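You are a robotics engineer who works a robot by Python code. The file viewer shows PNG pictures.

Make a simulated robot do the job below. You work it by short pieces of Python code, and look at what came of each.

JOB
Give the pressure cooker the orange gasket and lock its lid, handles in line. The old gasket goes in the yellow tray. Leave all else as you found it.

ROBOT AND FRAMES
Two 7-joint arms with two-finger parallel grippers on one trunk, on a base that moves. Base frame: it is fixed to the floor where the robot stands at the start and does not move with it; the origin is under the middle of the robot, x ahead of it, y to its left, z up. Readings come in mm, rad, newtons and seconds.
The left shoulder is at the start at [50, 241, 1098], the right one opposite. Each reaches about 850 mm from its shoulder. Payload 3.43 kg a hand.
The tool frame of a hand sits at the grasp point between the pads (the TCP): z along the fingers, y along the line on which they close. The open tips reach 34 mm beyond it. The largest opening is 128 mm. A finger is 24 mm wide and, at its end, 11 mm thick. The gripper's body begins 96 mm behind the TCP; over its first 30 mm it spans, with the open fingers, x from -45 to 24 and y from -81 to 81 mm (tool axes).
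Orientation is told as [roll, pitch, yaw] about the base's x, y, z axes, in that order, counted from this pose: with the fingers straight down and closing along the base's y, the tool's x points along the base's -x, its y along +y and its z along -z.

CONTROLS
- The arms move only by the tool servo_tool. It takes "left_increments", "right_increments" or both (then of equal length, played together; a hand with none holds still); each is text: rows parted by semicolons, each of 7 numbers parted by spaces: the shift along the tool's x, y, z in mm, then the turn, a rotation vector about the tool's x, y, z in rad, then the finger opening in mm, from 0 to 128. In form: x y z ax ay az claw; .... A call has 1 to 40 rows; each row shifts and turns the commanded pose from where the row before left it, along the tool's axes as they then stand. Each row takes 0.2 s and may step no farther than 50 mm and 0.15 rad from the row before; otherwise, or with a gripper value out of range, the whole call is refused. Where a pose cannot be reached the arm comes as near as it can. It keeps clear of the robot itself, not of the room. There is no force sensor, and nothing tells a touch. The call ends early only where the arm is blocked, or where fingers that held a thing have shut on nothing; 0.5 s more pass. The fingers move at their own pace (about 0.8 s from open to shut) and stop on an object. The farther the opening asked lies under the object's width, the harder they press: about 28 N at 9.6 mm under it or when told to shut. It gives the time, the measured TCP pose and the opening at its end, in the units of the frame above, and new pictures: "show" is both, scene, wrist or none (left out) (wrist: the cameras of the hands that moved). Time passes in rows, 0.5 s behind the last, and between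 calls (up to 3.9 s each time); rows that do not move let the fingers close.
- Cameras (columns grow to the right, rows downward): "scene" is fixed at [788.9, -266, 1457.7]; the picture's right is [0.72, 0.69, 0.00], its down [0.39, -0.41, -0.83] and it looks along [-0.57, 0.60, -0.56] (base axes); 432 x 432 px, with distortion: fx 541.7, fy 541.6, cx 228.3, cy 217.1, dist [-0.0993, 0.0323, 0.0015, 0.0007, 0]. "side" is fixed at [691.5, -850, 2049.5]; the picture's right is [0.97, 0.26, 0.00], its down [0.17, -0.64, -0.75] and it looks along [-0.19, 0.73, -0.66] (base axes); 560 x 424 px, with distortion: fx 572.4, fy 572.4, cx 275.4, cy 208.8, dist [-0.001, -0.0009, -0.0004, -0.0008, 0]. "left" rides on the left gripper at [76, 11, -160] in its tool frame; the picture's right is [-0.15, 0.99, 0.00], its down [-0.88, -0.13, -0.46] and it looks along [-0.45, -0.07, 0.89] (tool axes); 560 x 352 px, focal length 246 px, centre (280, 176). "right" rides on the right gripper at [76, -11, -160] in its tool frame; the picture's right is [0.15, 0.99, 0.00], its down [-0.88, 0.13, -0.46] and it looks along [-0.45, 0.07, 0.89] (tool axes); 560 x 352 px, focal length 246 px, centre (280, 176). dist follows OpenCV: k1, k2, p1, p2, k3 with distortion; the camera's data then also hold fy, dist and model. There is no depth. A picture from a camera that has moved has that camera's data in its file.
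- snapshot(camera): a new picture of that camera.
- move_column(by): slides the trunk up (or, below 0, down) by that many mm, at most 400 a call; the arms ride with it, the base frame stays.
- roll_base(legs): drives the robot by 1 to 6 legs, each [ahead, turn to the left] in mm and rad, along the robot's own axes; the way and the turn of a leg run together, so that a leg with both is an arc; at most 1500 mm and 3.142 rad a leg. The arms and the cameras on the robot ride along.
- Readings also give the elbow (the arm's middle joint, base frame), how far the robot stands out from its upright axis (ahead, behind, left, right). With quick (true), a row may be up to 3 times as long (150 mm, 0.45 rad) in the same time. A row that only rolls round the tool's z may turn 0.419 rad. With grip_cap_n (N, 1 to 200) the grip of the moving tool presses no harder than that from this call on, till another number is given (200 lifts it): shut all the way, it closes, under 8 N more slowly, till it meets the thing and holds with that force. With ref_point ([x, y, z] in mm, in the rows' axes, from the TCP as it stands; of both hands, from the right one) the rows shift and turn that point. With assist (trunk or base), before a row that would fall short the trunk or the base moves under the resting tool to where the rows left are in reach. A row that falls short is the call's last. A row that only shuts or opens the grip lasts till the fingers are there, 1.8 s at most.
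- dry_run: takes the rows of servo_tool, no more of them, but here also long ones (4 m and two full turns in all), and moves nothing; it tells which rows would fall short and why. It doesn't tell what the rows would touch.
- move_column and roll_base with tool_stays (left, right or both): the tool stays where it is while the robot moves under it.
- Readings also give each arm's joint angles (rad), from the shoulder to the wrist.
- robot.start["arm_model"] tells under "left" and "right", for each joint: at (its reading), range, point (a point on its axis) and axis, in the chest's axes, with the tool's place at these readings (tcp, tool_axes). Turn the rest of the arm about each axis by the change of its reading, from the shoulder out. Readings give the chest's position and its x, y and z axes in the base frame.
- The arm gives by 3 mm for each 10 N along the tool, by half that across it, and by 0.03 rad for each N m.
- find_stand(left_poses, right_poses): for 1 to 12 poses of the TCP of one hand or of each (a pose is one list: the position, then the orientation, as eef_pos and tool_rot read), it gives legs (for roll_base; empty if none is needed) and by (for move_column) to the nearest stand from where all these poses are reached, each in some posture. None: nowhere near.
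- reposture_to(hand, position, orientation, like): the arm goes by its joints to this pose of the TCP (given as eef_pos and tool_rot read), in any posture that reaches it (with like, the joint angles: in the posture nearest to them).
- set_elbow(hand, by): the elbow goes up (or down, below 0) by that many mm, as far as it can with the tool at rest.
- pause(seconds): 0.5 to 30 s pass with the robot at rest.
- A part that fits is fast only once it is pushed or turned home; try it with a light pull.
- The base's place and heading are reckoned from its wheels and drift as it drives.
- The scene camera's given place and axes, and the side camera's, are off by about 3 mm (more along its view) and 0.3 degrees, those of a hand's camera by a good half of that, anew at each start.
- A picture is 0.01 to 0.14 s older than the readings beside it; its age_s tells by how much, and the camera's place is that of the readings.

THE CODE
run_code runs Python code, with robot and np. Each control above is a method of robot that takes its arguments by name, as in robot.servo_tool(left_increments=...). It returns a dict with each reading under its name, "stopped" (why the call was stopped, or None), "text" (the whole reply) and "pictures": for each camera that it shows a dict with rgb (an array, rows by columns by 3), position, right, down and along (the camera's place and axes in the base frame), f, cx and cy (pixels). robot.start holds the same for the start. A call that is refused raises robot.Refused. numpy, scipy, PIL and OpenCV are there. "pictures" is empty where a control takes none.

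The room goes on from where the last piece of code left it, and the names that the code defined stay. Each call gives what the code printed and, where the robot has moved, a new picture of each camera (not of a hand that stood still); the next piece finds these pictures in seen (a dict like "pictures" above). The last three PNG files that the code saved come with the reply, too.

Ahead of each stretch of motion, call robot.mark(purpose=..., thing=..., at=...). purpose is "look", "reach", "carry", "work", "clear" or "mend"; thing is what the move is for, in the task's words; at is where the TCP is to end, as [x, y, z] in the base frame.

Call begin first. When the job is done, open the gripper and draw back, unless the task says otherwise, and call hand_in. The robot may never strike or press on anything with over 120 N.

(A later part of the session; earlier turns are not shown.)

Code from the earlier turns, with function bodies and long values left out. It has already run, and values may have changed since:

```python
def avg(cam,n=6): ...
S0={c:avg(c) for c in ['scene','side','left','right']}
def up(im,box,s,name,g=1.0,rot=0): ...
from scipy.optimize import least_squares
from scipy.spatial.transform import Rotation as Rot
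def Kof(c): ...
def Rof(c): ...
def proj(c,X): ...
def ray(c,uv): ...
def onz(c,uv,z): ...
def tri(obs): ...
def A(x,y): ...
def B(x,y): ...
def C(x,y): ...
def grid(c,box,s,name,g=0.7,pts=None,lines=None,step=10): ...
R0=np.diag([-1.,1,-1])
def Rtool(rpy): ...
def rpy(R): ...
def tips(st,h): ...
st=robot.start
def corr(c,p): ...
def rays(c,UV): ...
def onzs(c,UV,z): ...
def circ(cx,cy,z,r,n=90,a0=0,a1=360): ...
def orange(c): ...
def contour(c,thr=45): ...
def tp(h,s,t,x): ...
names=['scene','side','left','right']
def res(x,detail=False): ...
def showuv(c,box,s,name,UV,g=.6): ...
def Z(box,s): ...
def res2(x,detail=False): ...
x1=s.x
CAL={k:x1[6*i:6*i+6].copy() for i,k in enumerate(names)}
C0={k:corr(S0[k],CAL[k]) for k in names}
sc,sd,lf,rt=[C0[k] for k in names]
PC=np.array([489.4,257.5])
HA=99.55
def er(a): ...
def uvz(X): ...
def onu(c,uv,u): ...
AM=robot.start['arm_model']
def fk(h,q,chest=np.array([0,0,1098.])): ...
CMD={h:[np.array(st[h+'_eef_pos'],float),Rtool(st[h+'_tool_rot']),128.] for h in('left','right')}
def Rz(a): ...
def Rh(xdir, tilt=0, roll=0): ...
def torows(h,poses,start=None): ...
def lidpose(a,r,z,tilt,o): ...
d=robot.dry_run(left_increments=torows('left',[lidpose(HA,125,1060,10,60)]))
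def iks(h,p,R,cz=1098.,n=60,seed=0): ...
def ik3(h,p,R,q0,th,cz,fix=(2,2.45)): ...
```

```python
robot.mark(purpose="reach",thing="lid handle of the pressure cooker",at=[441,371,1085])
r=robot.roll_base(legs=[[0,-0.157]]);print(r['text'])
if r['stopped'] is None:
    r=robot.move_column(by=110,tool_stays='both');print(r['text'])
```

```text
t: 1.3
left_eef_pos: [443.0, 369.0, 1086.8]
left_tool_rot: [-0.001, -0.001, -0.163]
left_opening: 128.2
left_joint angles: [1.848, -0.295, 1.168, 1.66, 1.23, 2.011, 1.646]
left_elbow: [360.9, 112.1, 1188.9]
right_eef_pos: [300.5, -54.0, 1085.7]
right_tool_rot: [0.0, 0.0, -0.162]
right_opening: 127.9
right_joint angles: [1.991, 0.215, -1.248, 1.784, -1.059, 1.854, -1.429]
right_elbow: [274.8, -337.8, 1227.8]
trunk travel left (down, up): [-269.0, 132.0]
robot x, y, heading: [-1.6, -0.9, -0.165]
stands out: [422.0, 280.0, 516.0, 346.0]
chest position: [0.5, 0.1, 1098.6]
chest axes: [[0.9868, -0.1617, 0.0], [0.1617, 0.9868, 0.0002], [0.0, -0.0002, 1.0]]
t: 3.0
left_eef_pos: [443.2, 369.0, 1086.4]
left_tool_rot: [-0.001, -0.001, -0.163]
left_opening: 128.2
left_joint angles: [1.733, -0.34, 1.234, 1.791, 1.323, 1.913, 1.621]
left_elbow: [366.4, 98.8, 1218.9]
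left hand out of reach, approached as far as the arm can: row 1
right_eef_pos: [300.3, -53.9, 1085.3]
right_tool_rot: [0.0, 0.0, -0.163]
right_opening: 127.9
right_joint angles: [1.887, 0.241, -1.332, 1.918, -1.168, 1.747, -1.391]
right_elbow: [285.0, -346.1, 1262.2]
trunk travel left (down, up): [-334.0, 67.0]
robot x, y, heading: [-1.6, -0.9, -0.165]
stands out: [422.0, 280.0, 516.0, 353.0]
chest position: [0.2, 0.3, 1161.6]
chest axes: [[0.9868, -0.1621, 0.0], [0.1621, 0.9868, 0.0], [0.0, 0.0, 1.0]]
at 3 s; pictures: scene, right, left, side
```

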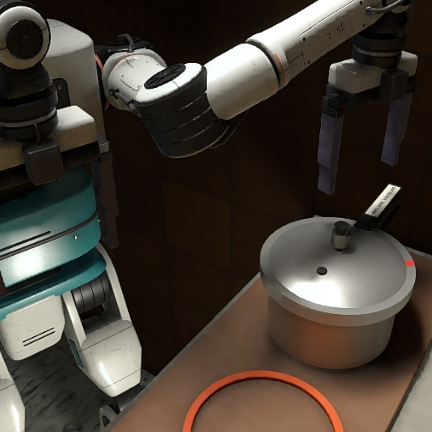

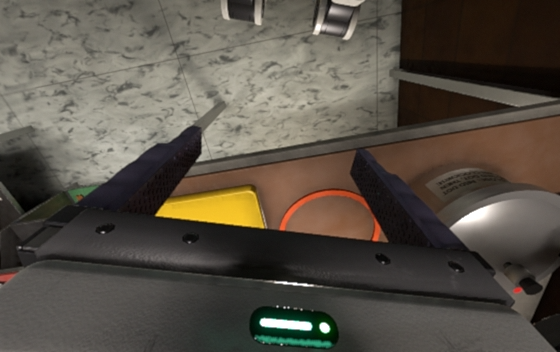

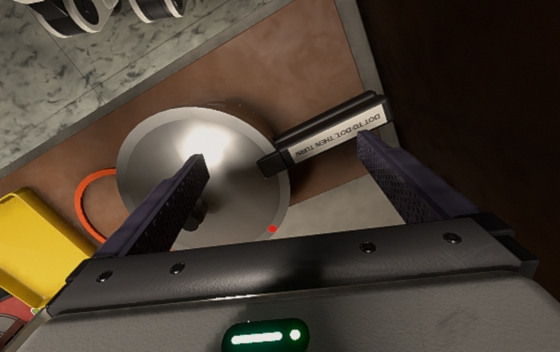

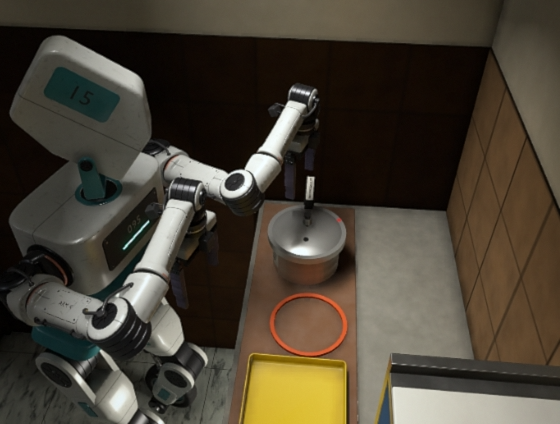

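```python
def cam(k,src=None): return corr((src or seen)[k],CAL[k])
def hbox(a,z0,z1,r0=106,r1=232,w=12,c=None):
    c=PC if c is None else c
    return [np.array([np.r_[c,z]+r*er(a)+u*er(a-90) for r,u in[(r0,-w),(r1,-w),(r1,w),(r0,w),(r0,-w)]]) for z in(z0,z1)]
S1=dict(seen)
M=[circ(*PC,984.4,105.7),circ(545,43.5,869,98.3)]+hbox(HA,992.7,992.7,118.5,224,10.3)
grid(cam('left'),(60,70,420,270),4,'a.png',.6,pts=[[565.8,320.6,984.4]],lines=M,step=20)
grid(cam('right'),(260,150,560,310),5,'b.png',.6,pts=[[565.8,320.6,984.4],[489,257.3,1044]],lines=M,step=20)
up(seen['right']['rgb'],(415,155,515,215),11,'c.png',0.8,180)
q=np.array(r['left_joint angles']);TH=-9.32
for nm,(p,R) in {'now':(np.array(r['left_eef_pos']),Rtool(r['left_tool_rot'])),'pre':lidpose(HA,131,1050,8,0)[:2],'grasp':lidpose(HA,125,1002,8,0)[:2],'open':lidpose(HA+60,125,1002,8,0)[:2],'lift':lidpose(HA+60,125,1070,8,0)[:2]}.items():
    qq=q.copy();print(nm)
    for q3 in(1.23,1.4,1.57,1.8,2.1,2.3,2.45):
        qq,c,e=ik3('left',p,R,qq,TH,1161.6,(2,q3));print('  ',qq.round(2),e.round())
```

```text
now
   [ 1.73 -0.34  1.23  1.79  1.33  1.92  1.62] [ 344.  157. 1216.]
   [ 1.88 -0.37  1.4   1.79  1.22  1.78  1.67] [ 331.  147. 1255.]
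   [ 2.03 -0.38  1.57  1.79  1.12  1.65  1.72] [ 315.  144. 1291.]
   [ 2.23 -0.36  1.8   1.79  0.97  1.48  1.82] [ 288.  150. 1339.]
   [ 2.48 -0.26  2.1   1.79  0.72  1.28  2.  ] [ 244.  177. 1395.]
   [ 2.65 -0.15  2.3   1.79  0.5   1.16  2.18] [ 209.  210. 1427.]
   [ 2.76 -0.03  2.45  1.79  0.29  1.09  2.35] [ 179.  245. 1444.]
pre
   [ 1.61 -0.17  1.23  1.68  1.54  2.04  0.39] [ 358.  207. 1182.]
   [ 1.77 -0.21  1.4   1.68  1.41  1.88  0.4 ] [ 351.  196. 1224.]
   [ 1.92 -0.22  1.57  1.68  1.29  1.74  0.44] [ 339.  192. 1266.]
   [ 2.12 -0.2   1.8   1.68  1.11  1.54  0.51] [ 315.  199. 1319.]
   [ 2.38 -0.09  2.1   1.68  0.84  1.3   0.68] [ 271.  229. 1380.]
   [2.55 0.03 2.3  1.68 0.59 1.16 0.85] [ 233.  265. 1411.]
   [2.67 0.15 2.45 1.68 0.36 1.08 1.03] [ 201.  301. 1426.]
grasp
   [ 1.47 -0.19  1.23  1.74  1.67  2.03  0.4 ] [ 357.  200. 1139.]
   [ 1.63 -0.23  1.4   1.74  1.54  1.87  0.39] [ 355.  189. 1183.]
   [ 1.78 -0.25  1.57  1.74  1.41  1.72  0.41] [ 349.  185. 1226.]
   [ 1.99 -0.22  1.8   1.74  1.24  1.51  0.46] [ 331.  192. 1284.]
   [ 2.27 -0.12  2.1   1.74  0.97  1.24  0.59] [ 294.  223. 1352.]
   [2.44 0.01 2.3  1.74 0.72 1.08 0.76] [ 260.  260. 1390.]
   [2.57 0.14 2.45 1.74 0.48 0.97 0.94] [ 228.  298. 1409.]
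open
   [ 1.53 -0.63  1.23  2.33  1.51  1.87  1.26] [ 312.   75. 1158.]
   [ 1.7  -0.66  1.4   2.33  1.46  1.72  1.27] [ 304.   66. 1199.]
   [ 1.87 -0.67  1.57  2.33  1.4   1.58  1.29] [ 293.   63. 1238.]
   [ 2.11 -0.65  1.8   2.33  1.33  1.4   1.33] [ 274.   68. 1289.]
   [ 2.41 -0.55  2.1   2.33  1.19  1.13  1.42] [ 240.   93. 1358.]
   [ 2.61 -0.42  2.3   2.33  1.04  0.93  1.54] [ 207.  128. 1405.]
   [ 2.77 -0.27  2.45  2.33  0.84  0.75  1.7 ] [ 175.  171. 1437.]
lift
   [ 1.78 -0.63  1.23  2.24  1.28  1.86  1.29] [ 305.   75. 1223.]
   [ 1.95 -0.66  1.4   2.24  1.22  1.72  1.33] [ 288.   67. 1259.]
   [ 2.11 -0.67  1.57  2.24  1.17  1.6   1.38] [ 269.   64. 1293.]
   [ 2.33 -0.65  1.8   2.24  1.08  1.43  1.46] [ 240.   69. 1337.]
   [ 2.62 -0.56  2.1   2.24  0.93  1.21  1.61] [ 194.   92. 1393.]
   [ 2.82 -0.43  2.3   2.24  0.76  1.05  1.76] [ 155.  125. 1430.]
   [ 2.96 -0.3   2.45  2.24  0.57  0.93  1.95] [ 120.  163. 1454.]
at 3 s; pictures: a.png, b.png, c.png
```

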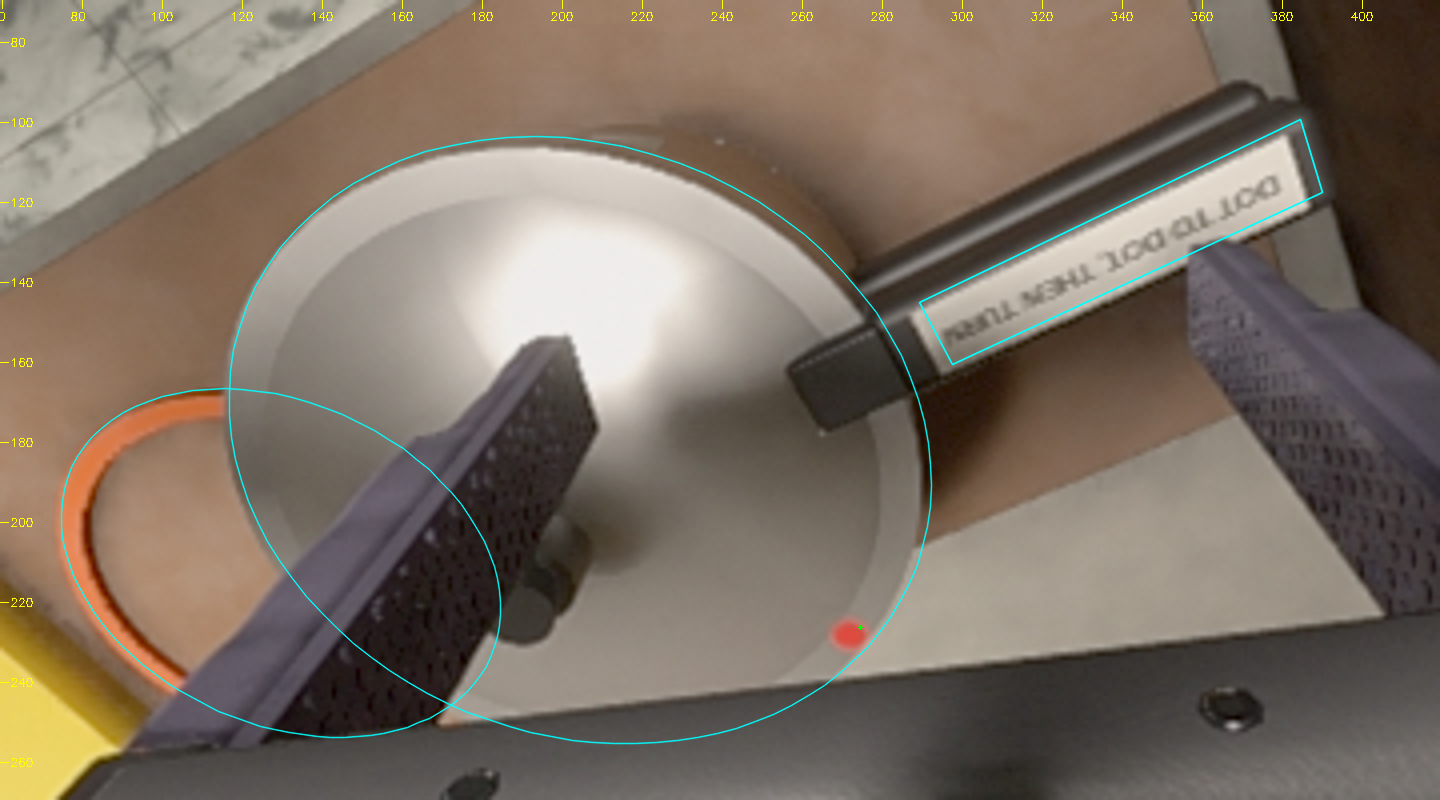

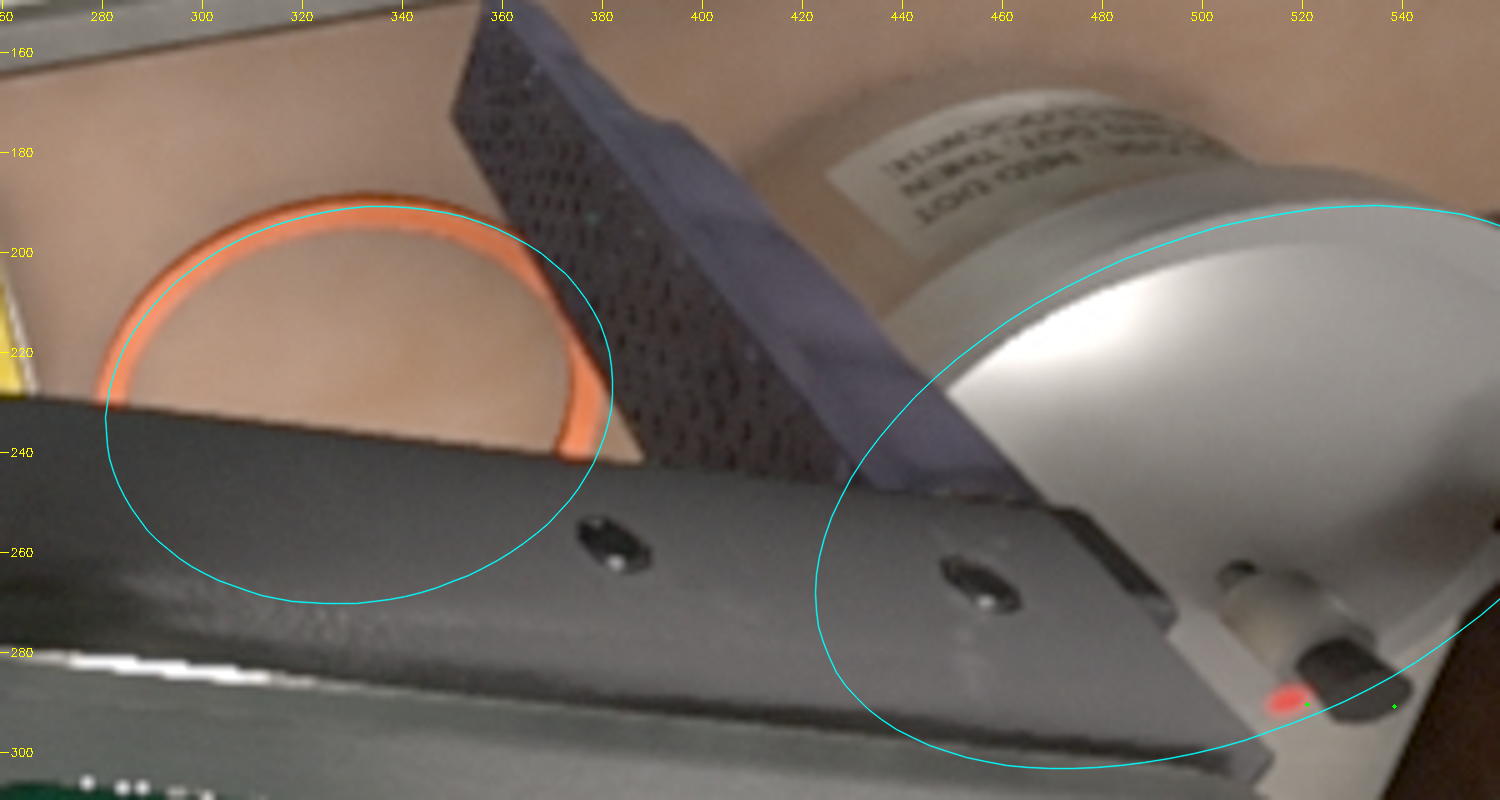

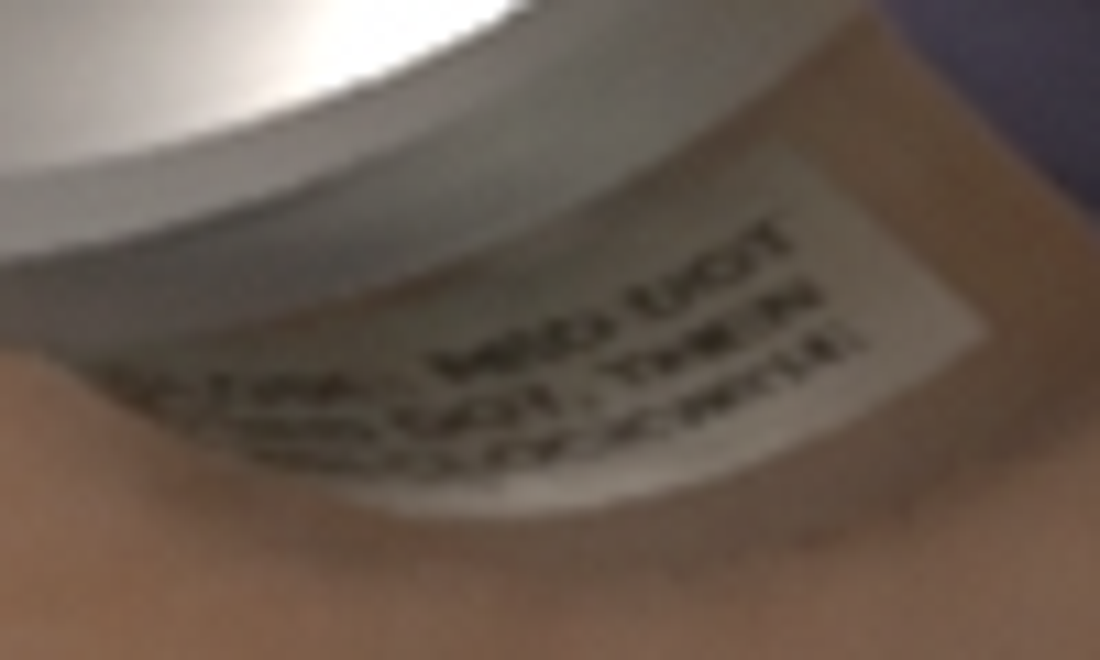

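```python
ZL=Z((60,70),4);ZR=Z((260,150),5)
obs1=[('left',0,ZL([(849,634)])[0]),('left',3,ZL([(911,313)])[0]),('left',4,ZL([(944,372)])[0]),('left',5,ZL([(1289,135)])[0]),('left',6,ZL([(1310,207)])[0]),('left',7,ZL([(788,372)])[0]),('left',8,ZL([(822,433)])[0]),
('right',0,ZR([(1287,699)])[0])]
rim1={'left':ZL([(520,146),(400,162),(300,235),(240,320),(224,400),(250,510),(290,580),(650,165),(760,225),(830,292),(920,440),(921,520),(890,620)])}
G1={k:contour(S1[k]) for k in('left','right')};G1['right']=G1['right'][(G1['right'][:,0]>270)&(G1['right'][:,0]<360)&(G1['right'][:,1]<228)];G1['left']=G1['left'][(G1['left'][:,0]>70)&(G1['left'][:,0]<113)&(G1['left'][:,1]<238)]
def moved(c,d):
    R=Rot.from_euler('z',d[2]).as_matrix();e=dict(c);e['position']=R@c['position']+[d[0],d[1],0]
    for k in('right','down','along'):e[k]=R@c[k]
    return e
def ringres(c,UV,gx,gy,gz,ro,ri,h):
    a=np.hypot(*(onzs(c,UV,gz)[:,:2]-[gx,gy]).T);b=np.hypot(*(onzs(c,UV,gz-h)[:,:2]-[gx,gy]).T)
    eo=np.minimum(a,b)-ro;ei=np.maximum(a,b)-ri;return np.where(abs(eo)<abs(ei),eo,ei)
def res3(x,detail=False):
    r=[res2(x[:-3],'clip') if False else res2(x[:-3])];d=x[-3:];X=x[30:-10].reshape(-1,3)
    cs={k:moved(corr(S1[k],x[6*i:6*i+6]),d) for i,k in enumerate(names) if i>1}
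    e=np.array([proj(cs[k],X[j])[0]-uv for k,j,uv in obs1]);r.append(e.ravel()/.5)
    px,py,zt,zb,R,rb,zm=x[-10:-3]
    e2=np.hypot(*(onzs(cs['left'],rim1['left'],zt)[:,:2]-[px,py]).T)-R;r.append(e2)
    for k in G1:r.append(ringres(cs[k],G1[k],*x[24:30])/5)
    r.append(d/[1.5,1.5,.01])
    if detail:print(e.round(1).tolist(),e2.round(1))
    return np.concatenate(r)
s=least_squares(res3,np.r_[x1,0,0,0],loss='soft_l1',x_scale='jac');x2=s.x;res3(x2,True)
print(x2[:24].reshape(4,6),x2[24:30],x2[30:-10].reshape(-1,3),x2[-10:-3],x2[-3:]*[1,1,1000])
CAL={k:x2[6*i:6*i+6].copy() for i,k in enumerate(names)}
d=x2[-3:];Ri=Rot.from_euler('z',-d[2]).as_matrix();DR=np.r_[(-Ri@[d[0],d[1],0])[:2],-d[2]]
def w2o(X): return np.array(X)@Ri.T+[DR[0],DR[1],0]
def cam(k,src=None):
    c=corr((src or seen)[k],CAL[k]);return moved(c,DR) if k in('scene','side') else c
X=w2o(x2[30:-10].reshape(-1,3));PC=w2o([*x2[-10:-8],0])[:2];GC=w2o([*x2[24:26],0])[:2]
ang=lambda p:np.degrees(np.arctan2(p[1]-PC[1],p[0]-PC[0]))
print(PC,GC,ang(X[0]),ang(X[3:5].mean(0)),ang(X[5:7].mean(0)),ang(X[7:9].mean(0)))
HA=ang(X[5:7].mean(0));print(uvz(X))
c=cam('left')
for nm,uv in [('poth bottom',(1050,170)),('lidh bottom',(1050,214)),('lidh far top',(1060,320))]:
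    print(nm,[onu(c,ZL([uv])[0],u) for u in((-12,-14) if 'far' not in nm else (12,14))])
```

```text
[[0.2, -0.1], [-0.0, 0.1], [-0.3, 1.1], [0.1, -0.0], [0.2, -0.1], [0.1, -0.4], [0.1, -0.1], [0.1, 0.8]] [ 0.3  1.5 -0.9 -0.1 -0.  -1.7 -2.1  0.4 -1.6 -3.1  0.6 -0.   1.4]
[[-2.155  1.964  8.971  0.003  0.003  0.001]
 [ 0.932  0.162 -1.362  0.002 -0.001 -0.   ]
 [-1.183  1.062 -0.572 -0.003 -0.001  0.   ]
 [ 1.062  0.492 -0.766  0.003 -0.001 -0.008]] [545.04   43.443 870.098  97.757  88.87    7.723] [[ 565.429  320.087  983.951]
 [ 488.828  257.365 1043.9  ]
 [ 495.887  210.048  997.977]
 [ 459.807  372.569  991.901]
 [ 480.184  375.825  992.587]
 [ 442.462  477.079  992.173]
 [ 462.225  480.01   992.78 ]
 [ 465.573  335.005  992.448]
 [ 486.602  337.887  993.391]
 [ 308.886  473.791  860.317]
 [ 587.387  521.263  861.771]
 [ 290.937  499.382  848.219]] [489.411 257.613 984.203 963.386 105.675  91.058 862.075] [-0.317  0.46   5.631]
[491.168 254.392] [545.59   39.911] 39.091577428680075 99.13219703390465 99.20149401824081 99.26996390751596
[[  85.3   49.   984. ]
 [  -0.6   -0.1 1043.9]
 [  -1.5  -48.   998. ]
 [ -10.2  118.3  991.9]
 [  10.5  118.1  992.6]
 [ -10.   224.2  992.2]
 [  10.   223.8  992.8]
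 [ -10.7   80.3  992.4]
 [  10.5   79.6  993.4]
 [-142.3  243.1  860.3]
 [ 140.3  243.8  861.8]
 [-155.7  271.3  848.2]]
poth bottom [array([[-12. , 170.5, 929.3]]), array([[-14. , 170.1, 936.6]])]
lidh bottom [array([[-12. , 163.5, 971.2]]), array([[-14. , 163.3, 977.5]])]
lidh far top [array([[ 12. , 154. , 987.2]]), array([[ 14. , 154. , 982.6]])]
at 3 s; pictures: none, as the robot has not moved
```

```python
from scipy.spatial.transform import Slerp
for h in CMD: CMD[h]=[np.array(r[h+'_eef_pos'],float),Rtool(r[h+'_tool_rot']),128.]
def ease(n): t=np.arange(1,n+1)/n;return t*t*(3-2*t)
def lerp(a,b,s):
    return [a[0]+(b[0]-a[0])*s,a[1]@Rot.from_rotvec(Rot.from_matrix(a[1].T@b[1]).as_rotvec()*s).as_matrix(),b[2]]
def line(a,b,n): return [lerp(a,b,s) for s in ease(n)]
def rep(r,hs):
    print('t',r['t'],'stopped',r['stopped'],'chest',r['chest position'],[l for l in r['text'].split('\n') if 'reach' in l or 'short' in l or 'block' in l])
    for h in hs:
        p=np.array(r[h+'_eef_pos']);R=Rtool(r[h+'_tool_rot'])
        print(h,p,'err',(p-CMD[h][0]).round(1),'rot err',Rot.from_matrix(R@CMD[h][1].T).as_rotvec().round(3),'open',r[h+'_opening'],'q',r[h+'_joint angles'],'elbow',r[h+'_elbow'])
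def go(left=None,right=None,**kw):
    global r
    a={};W={h:w for h,w in(('left',left),('right',right)) if w}
    for h,w in W.items(): a[h+'_increments']=torows(h,w)
    r=robot.servo_tool(**a,**kw)
    for h,w in W.items(): CMD[h]=list(w[-1])
    rep(r,W);return r
def dry(left=None,right=None):
    t=robot.dry_run(**{h+'_increments':torows(h,w) for h,w in(('left',left),('right',right)) if w})['text'];print(t);return t.startswith('every')
W=line(CMD['left'],lidpose(HA,129,1040,8,52),12)
if dry(W):
    robot.mark(purpose="reach",thing="lid handle of the pressure cooker",at=W[-1][0].tolist())
    go(W)
    r=robot.set_elbow(hand='left',by=float(1405-r['left_elbow'][2]));rep(r,['left'])
```

```text
every row is in reach
Traceback (most recent call last):
  File "code15", line 25, in <module>
    go(W)
    ~~^^^
  File "code15", line 17, in go
    r=robot.servo_tool(**a,**kw)
Refused: row 6 steps farther than a row can; nothing moved
at 3 s; pictures: scene, side
```

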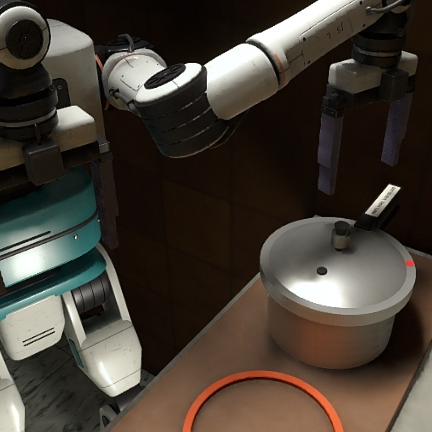

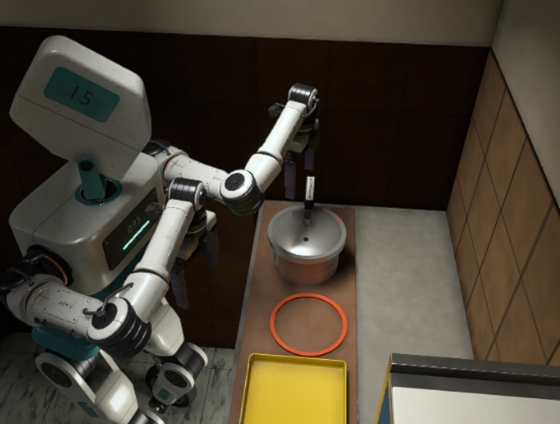

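```python
W=line(CMD['left'],lidpose(HA,129,1040,8,52),13)
robot.mark(purpose="reach",thing="lid handle of the pressure cooker",at=W[-1][0].tolist())
go(W)
if r['stopped'] is None:
    r=robot.set_elbow(hand='left',by=float(1405-r['left_elbow'][2]));rep(r,['left'])
c=cam('left',robot.snapshot(camera='left')['pictures'])
M=[circ(*PC,984.2,105.7)]+hbox(HA,992.5,992.5,118.2,224,10.2)
grid(c,(130,0,430,260),4.5,'a.png',.6,pts=np.r_[X[:1],tips(r,'left')],lines=M,step=20)
```

```text
t 6.0 stopped None chest [1.7, -0.6, 1161.0] []
left [ 470.3  381.7 1039.2] err [-0.2 -0.  -0.8] rot err [ 0.001  0.001 -0.006] open 51.7 q [1.876, -0.236, 1.564, 1.693, 1.323, 1.738, 0.429] elbow [366.2, 129.1, 1254.8]
t 7.4 stopped None chest [1.5, -0.4, 1160.7] []
left [ 470.2  381.7 1039.4] err [-0.3 -0.  -0.6] rot err [ 0.001  0.001 -0.005] open 51.7 q [2.487, -0.012, 2.264, 1.695, 0.681, 1.173, 0.787] elbow [285.6, 212.1, 1398.4]
at 7 s; pictures: scene, left, side, a.png
```

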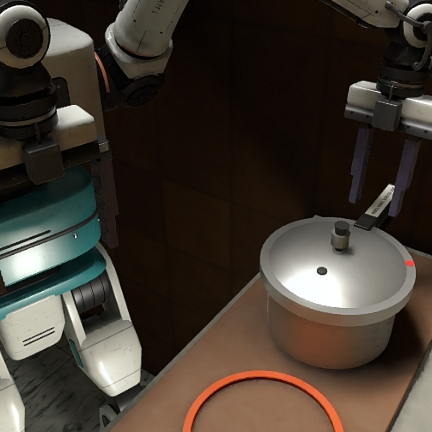

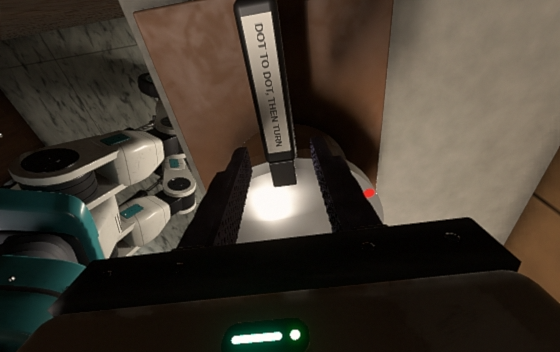

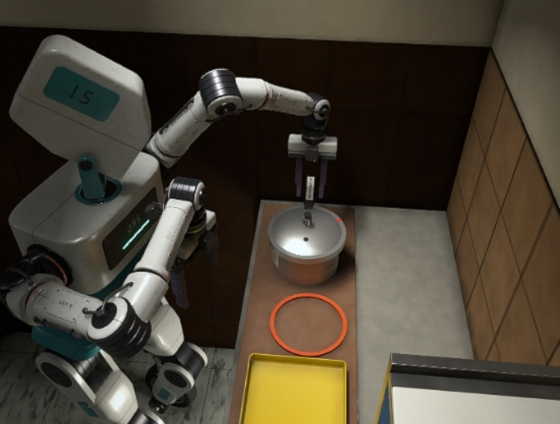

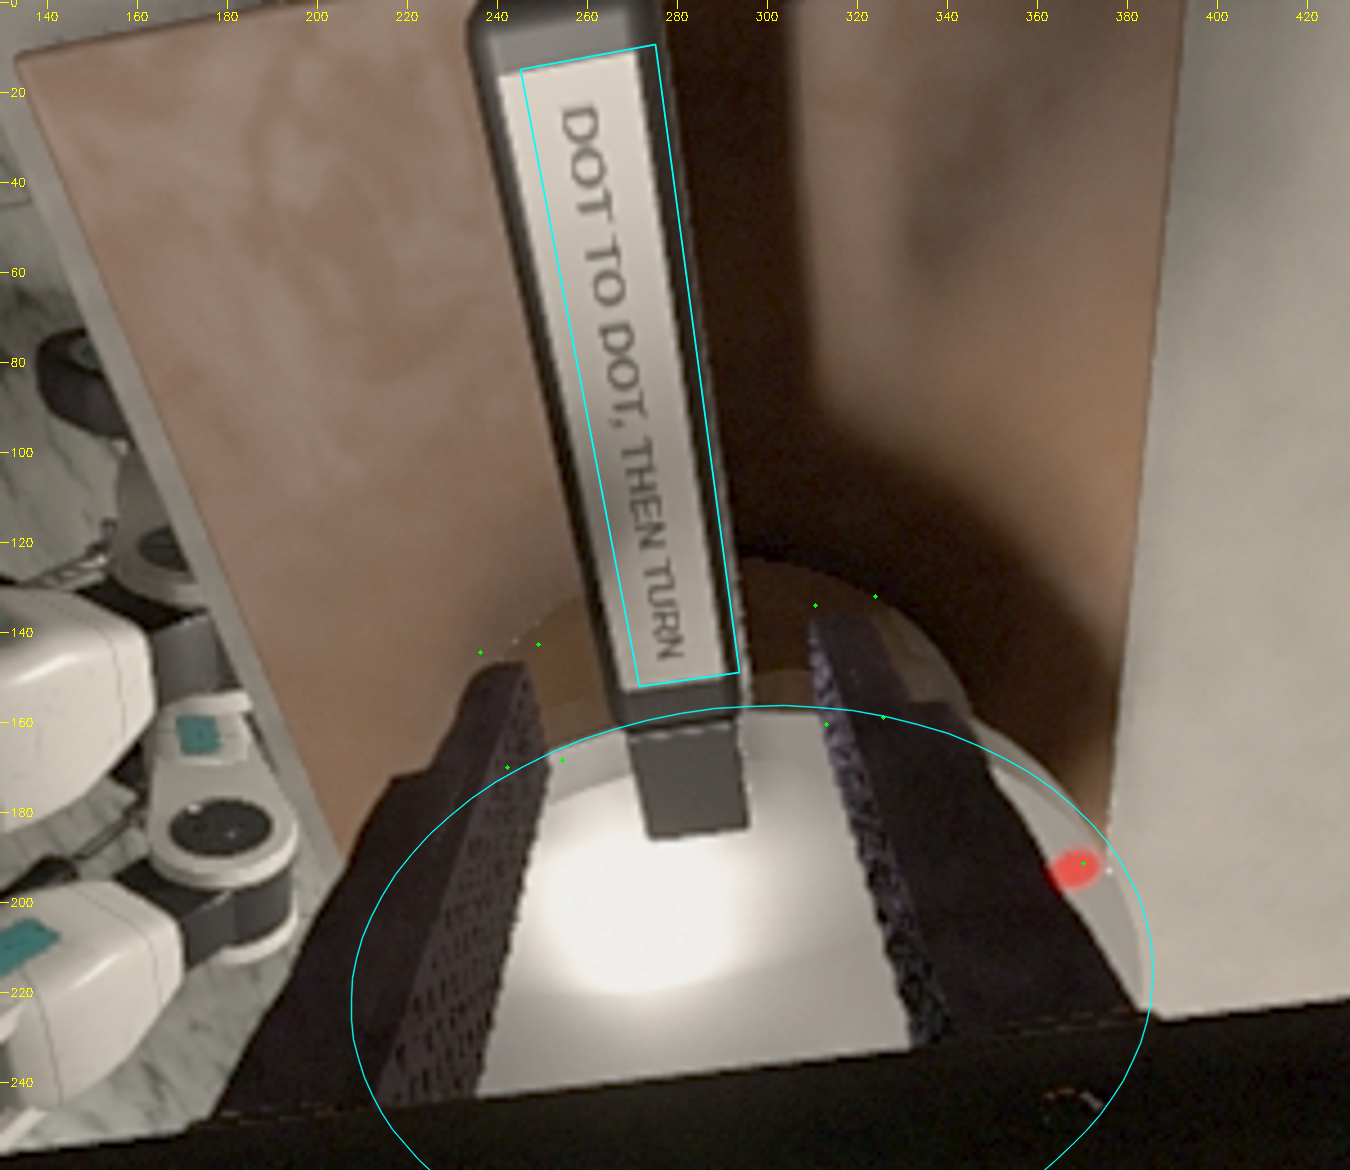

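```python
def rel(c,rr,h):
    R=Rtool(rr[h+'_tool_rot']);return R.T@(c['position']-rr[h+'_eef_pos']),Rof(c)@R
print(rel(robot.start['pictures']['left'],st,'left'),rel(S0['left'],st,'left'),rel(S0['right'],st,'right'))
sn=robot.snapshot(camera='left');print({k:v for k,v in sn.items() if k!='pictures'})
print(rel(sn['pictures']['left'],r,'left'),rel(seen['left'],r,'left'))
print(rel(S1['left'],{'left_eef_pos':[443.2,369,1086.4],'left_tool_rot':[-.001,-.001,-.163]},'left'))
print(rel(S1['right'],{'right_eef_pos':[300.3,-53.9,1085.3],'right_tool_rot':[0,0,-.163]},'right'))
grid(cam('scene'),(330,150,432,280),9,'a.png',.45,pts=np.r_[X[:1],tips(r,'left')],lines=M)
grid(cam('side'),(280,150,350,230),12,'b.png',.45,pts=np.r_[X[:1],tips(r,'left')],lines=M)
```

```text
(array([  77.726,   12.255, -161.303]), array([[-0.147,  0.989, -0.003],
       [-0.882, -0.132, -0.453],
       [-0.449, -0.064,  0.891]])) (array([  77.726,   12.255, -161.303]), array([[-0.147,  0.989, -0.003],
       [-0.882, -0.132, -0.453],
       [-0.449, -0.064,  0.891]])) (array([  75.428,  -11.776, -160.676]), array([[ 0.148,  0.989, -0.001],
       [-0.881,  0.132, -0.454],
       [-0.448,  0.068,  0.891]]))
{'stopped': None, 'text': 'taken', 'taken': ''}
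(array([  76.519,   10.761, -160.664]), array([[-0.146,  0.989, -0.001],
       [-0.88 , -0.13 , -0.457],
       [-0.453, -0.066,  0.889]])) (array([  76.519,   10.761, -160.664]), array([[-0.146,  0.989, -0.001],
       [-0.88 , -0.13 , -0.457],
       [-0.453, -0.066,  0.889]]))
(array([  76.216,   10.084, -158.186]), array([[-0.145,  0.989, -0.002],
       [-0.881, -0.13 , -0.455],
       [-0.45 , -0.064,  0.891]]))
(array([  76.5  ,   -9.946, -158.6  ]), array([[ 0.147,  0.989,  0.001],
       [-0.882,  0.131, -0.453],
       [-0.449,  0.066,  0.891]]))
at 7 s; pictures: a.png, b.png
```

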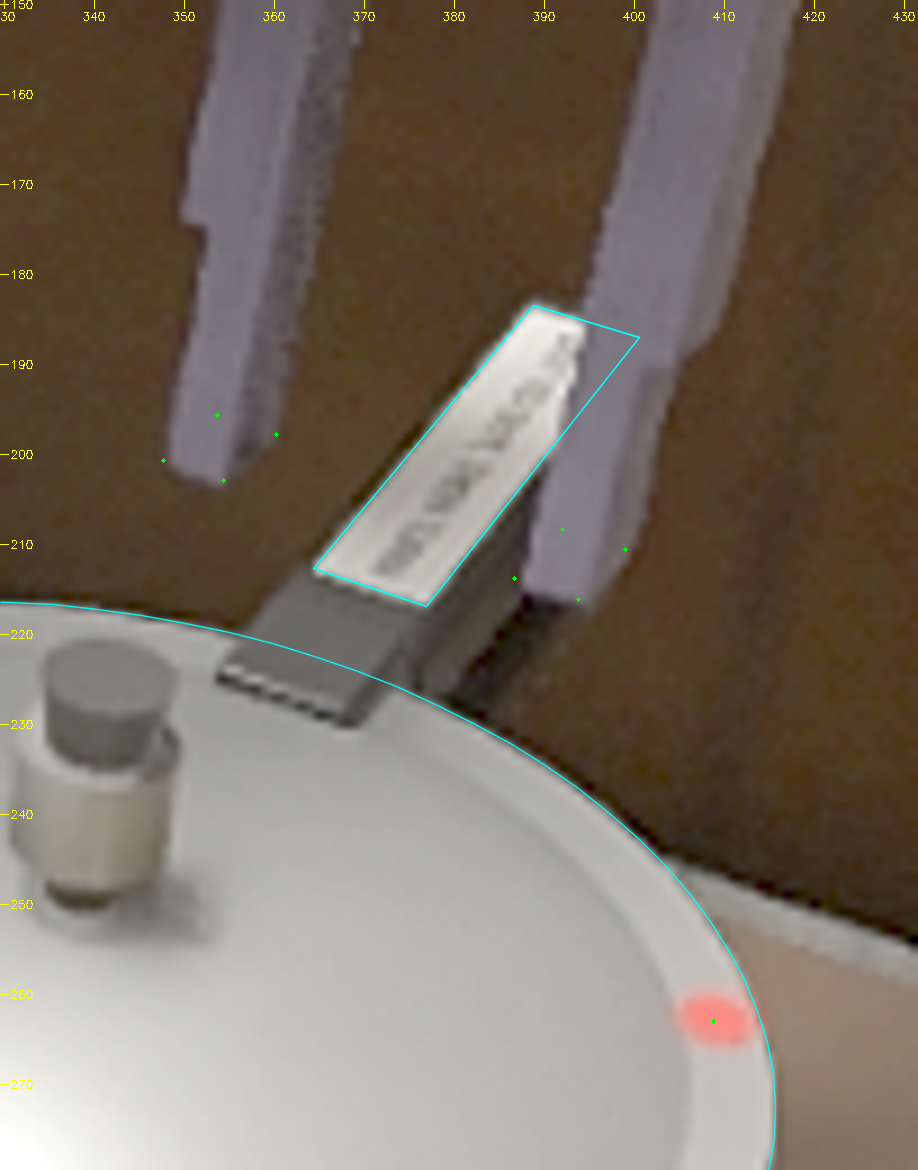

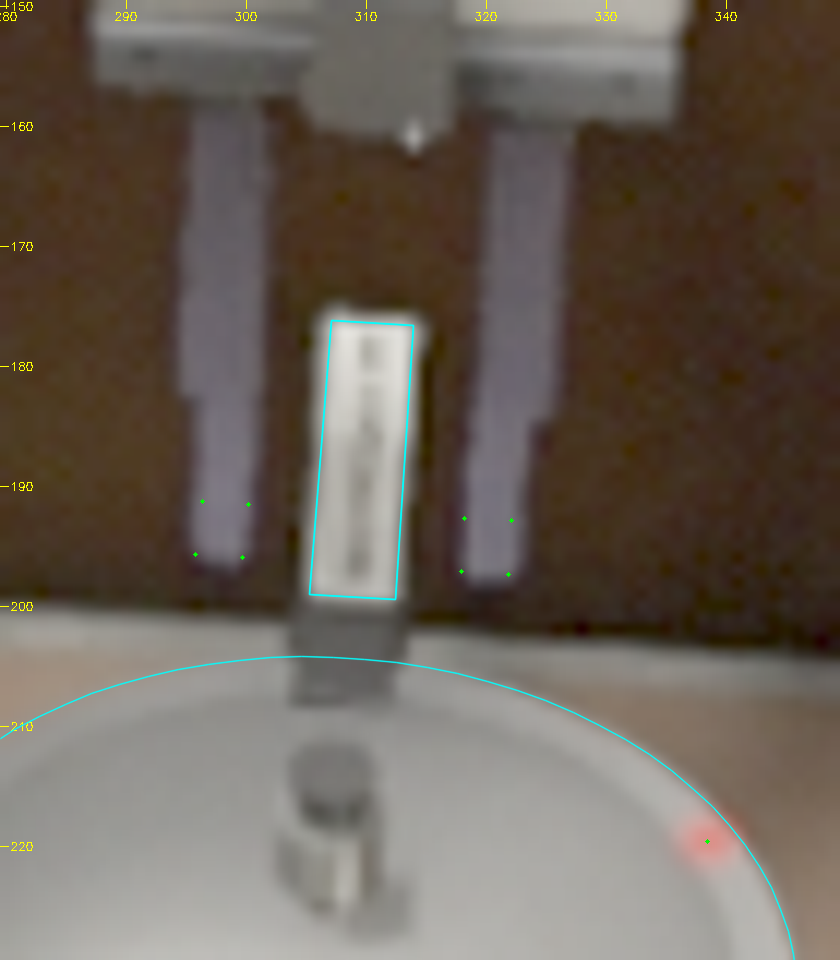

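```python
MOUNT={h:rel(corr(S0[h],CAL[h]),st,h) for h in('left','right')}
NOM={'left':np.array([76.3,11,-160.]),'right':np.array([76.3,-11,-160.])}
def tcp(h,rr=None,pic=None):
    rr=rr or r;R=Rtool(rr[h+'_tool_rot']);p=np.array(rr[h+'_eef_pos'],float)
    if pic is not None: p=.7*p+.3*(pic['position']-R@NOM[h])
    return p,R
def hcam(h,pic=None,rr=None):
    pic=pic or avg(h,4);p,R=tcp(h,rr,pic);d=dict(pic);d['position']=p+R@MOUNT[h][0];d['right'],d['down'],d['along']=MOUNT[h][1]@R.T;d['tcp']=(p,R);return d
def fcam(k,n=4): return moved(corr(avg(k,n),CAL[k]),DR)
c=hcam('left');L2=c
LP=np.array([[85.3,49.2,984.2],[-10.3,118.2,992.5],[10.3,118.2,992.5],[-10.3,224,992.5],[10.3,224,992.5],[-10.8,80,992.5],[10.8,80,992.5]])
def lidw(P,c,a): return np.r_[c,0]+np.outer(P[:,0],er(a-90))+np.outer(P[:,1],er(a))+np.outer(P[:,2],[0,0,1])
UV=Z((130,0),4.5)([(1073,868),(623,688),(725,675),(498,76),(636,50),(648,840),(749,828)])
s=least_squares(lambda x:np.r_[(proj(c,lidw(LP,x[:2],x[2])+[0,0,x[3]])-UV).ravel(),x[3]/2],[*PC,HA,0]);print(s.x,s.fun.round(1),PC,HA,c['tcp'][0])
PC=.3*PC+.7*s.x[:2];HA=.5*HA+.5*s.x[2];print(PC,HA)
RG,ZG=124.,1001.
Wd=line(CMD['left'],lidpose(HA,RG,ZG,8,44),5)
dry(Wd+[lidpose(HA+60*s_,RG,ZG,8,0) for s_ in ease(18)]+[lidpose(HA+60,RG,ZG+dz,8,0) for dz in(20,40,60)])
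```

```text
[489.698 256.136  99.173   0.665] [-0.6 -0.2  0.1  0.6 -0.1  0.2  0.1 -0.3 -0.2  0.   0.8 -0.1 -0.2 -0.3  0.3] [491.168 254.392] 99.20149401824081 [ 470.115  381.78  1039.588]
[490.139 255.613] 99.18737594664427
every row is in reach
at 7 s; pictures: scene, side
```

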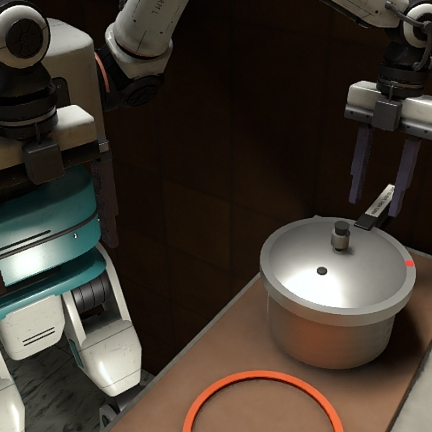

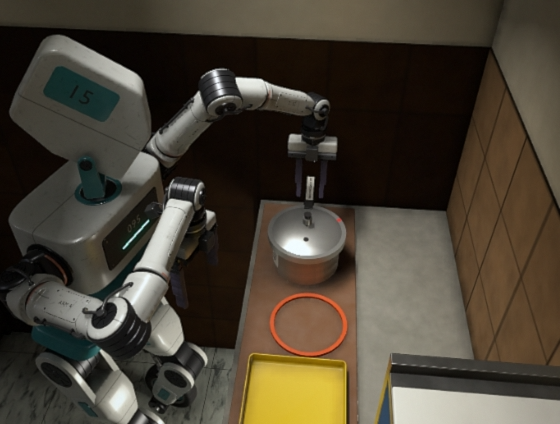

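```python
RG=123.5
Wd=line(CMD['left'],lidpose(HA,RG,ZG,8,44),5)+[lidpose(HA,RG,ZG,8,0)]
robot.mark(purpose="reach",thing="lid handle of the pressure cooker",at=Wd[-1][0].tolist())
go(Wd)
c=hcam('left');L3=c;r3=r
M=[circ(*PC,984.2,105.7)]+hbox(HA,992.5,992.5,118.2,224,10.2)
grid(c,(130,0,430,260),4,'a.png',.6,pts=np.r_[lidw(LP,PC,HA),tips(r,'left')],lines=M,step=20)
grid(fcam('scene'),(330,150,432,280),8,'b.png',.45,pts=np.r_[tips(r,'left')],lines=M)
```

```text
t 9.6 stopped None chest [1.6, -0.6, 1160.7] []
left [ 470.7  377.7 1000.5] err [ 0.3  0.2 -0.5] rot err [ 0.001  0.001 -0.005] open 29.7 q [2.429, 0.003, 2.3, 1.74, 0.737, 1.08, 0.745] elbow [299.3, 211.4, 1389.3]
at 10 s; pictures: scene, left, side, a.png, b.png
```

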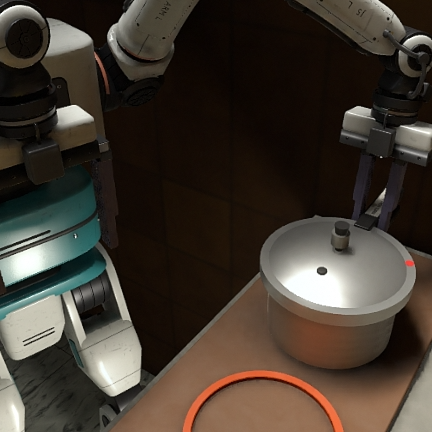

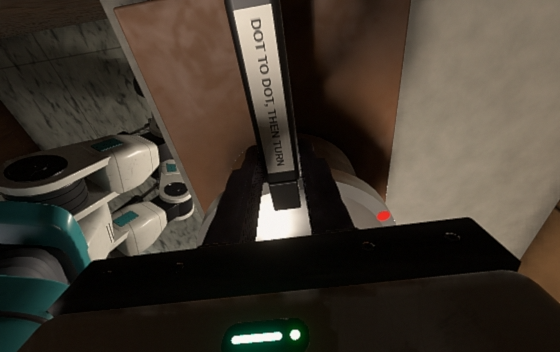

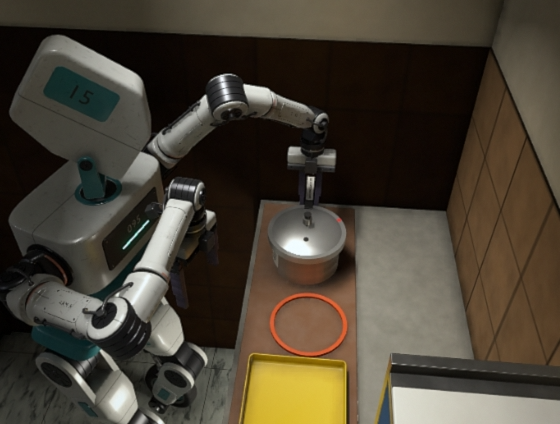

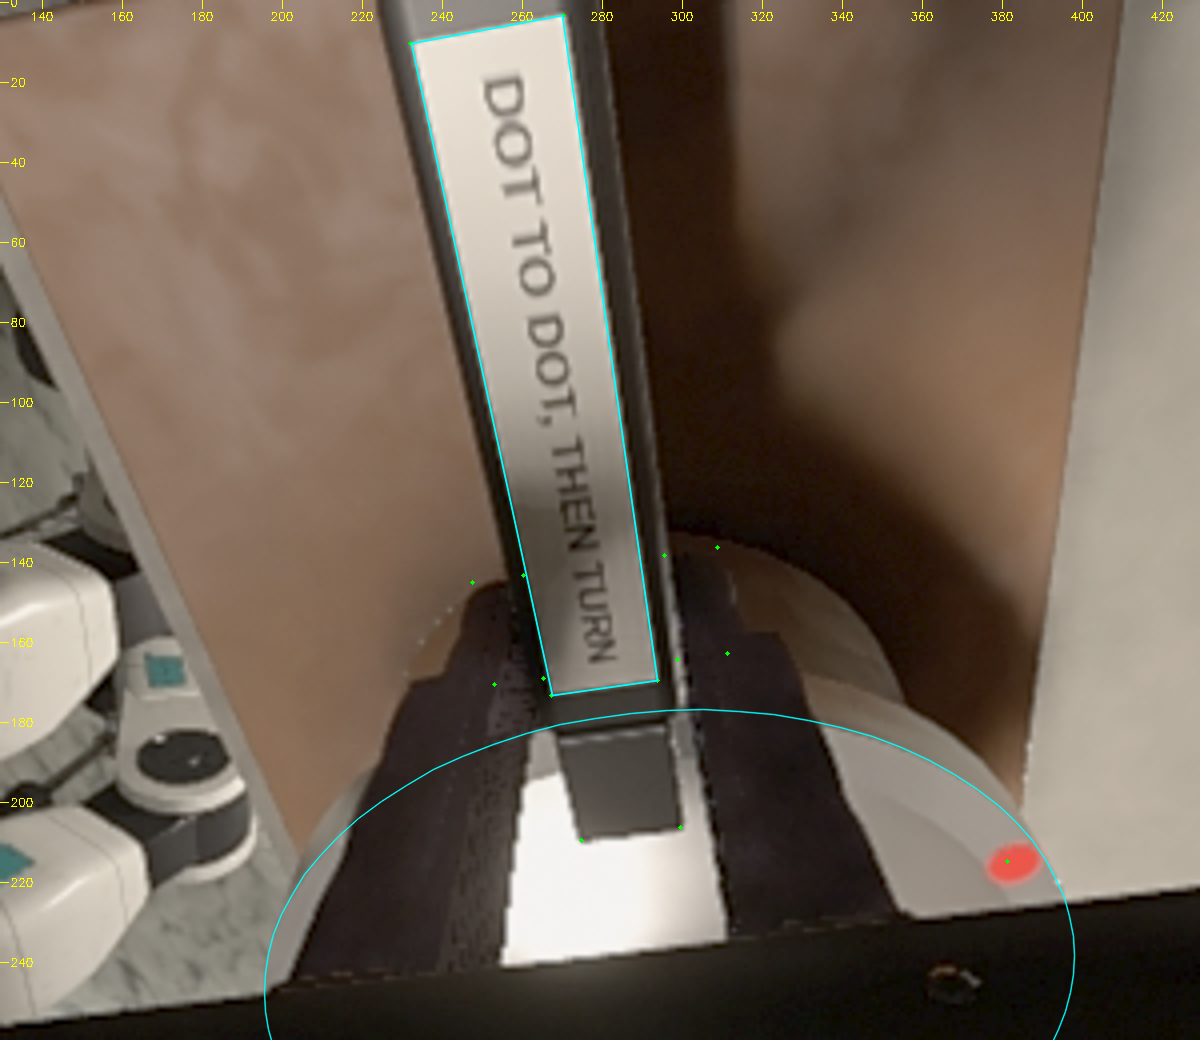

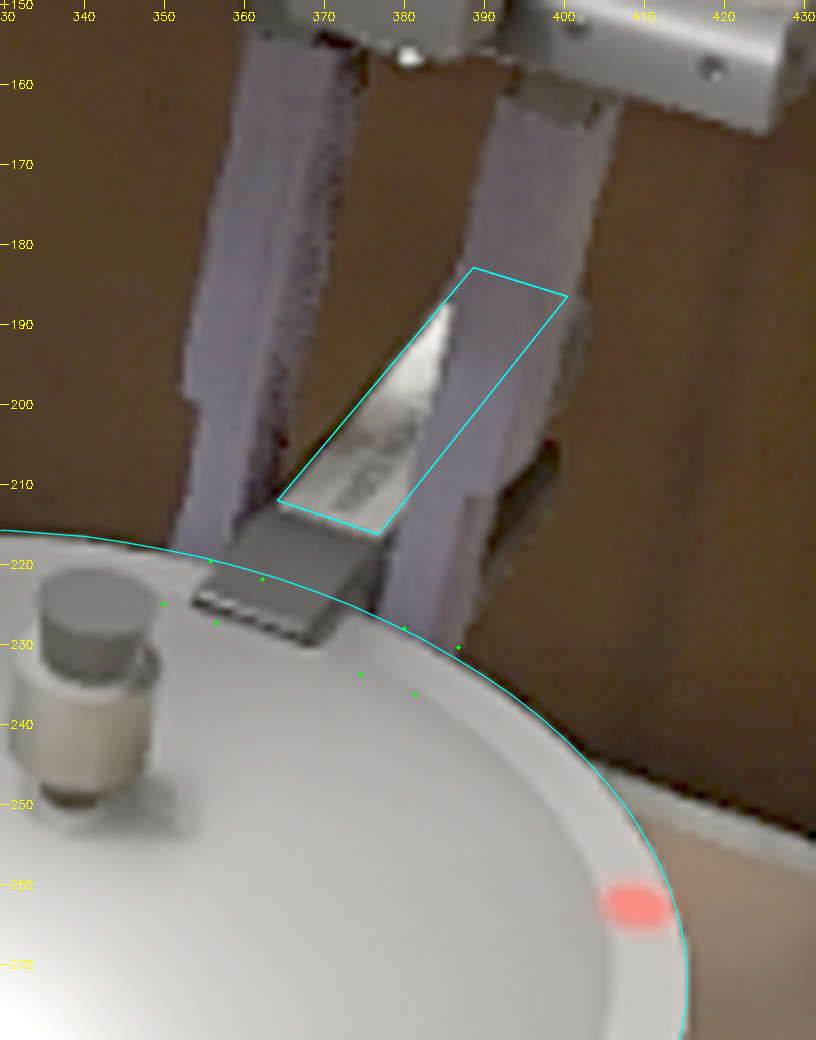

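```python
W=[lidpose(HA+25*s_,RG,ZG,8,0) for s_ in ease(9)]
robot.mark(purpose="work",thing="lid of the pressure cooker",at=W[-1][0].tolist())
go(W)
def look(a,z=0):
    c=hcam('left')
    M=[circ(*PC,984.2+z,105.7)]+hbox(a,992.5+z,992.5+z,118.2,224,10.2)+hbox(HA,955,955,106,232,15)
    grid(c,(130,0,560,260),3,'a.png',.6,pts=lidw(LP,PC,a)+[0,0,z],lines=M,step=20)
    grid(fcam('scene'),(240,150,432,380),5,'b.png',.5,pts=lidw(LP,PC,a)+[0,0,z],lines=M+[circ(*PC,865,91)])
    return c
c=look(HA+25)
```

```text
t 11.7 stopped None chest [-0.0, 1.2, 1162.5] []
left [ 419.6  358.2 1001.3] err [-1.1  0.4  0.3] rot err [0.001 0.    0.002] open 29.7 q [2.505, -0.143, 2.239, 2.026, 0.883, 0.998, 0.993] elbow [276.0, 170.9, 1401.7]
at 12 s; pictures: scene, left, side, a.png, b.png
```

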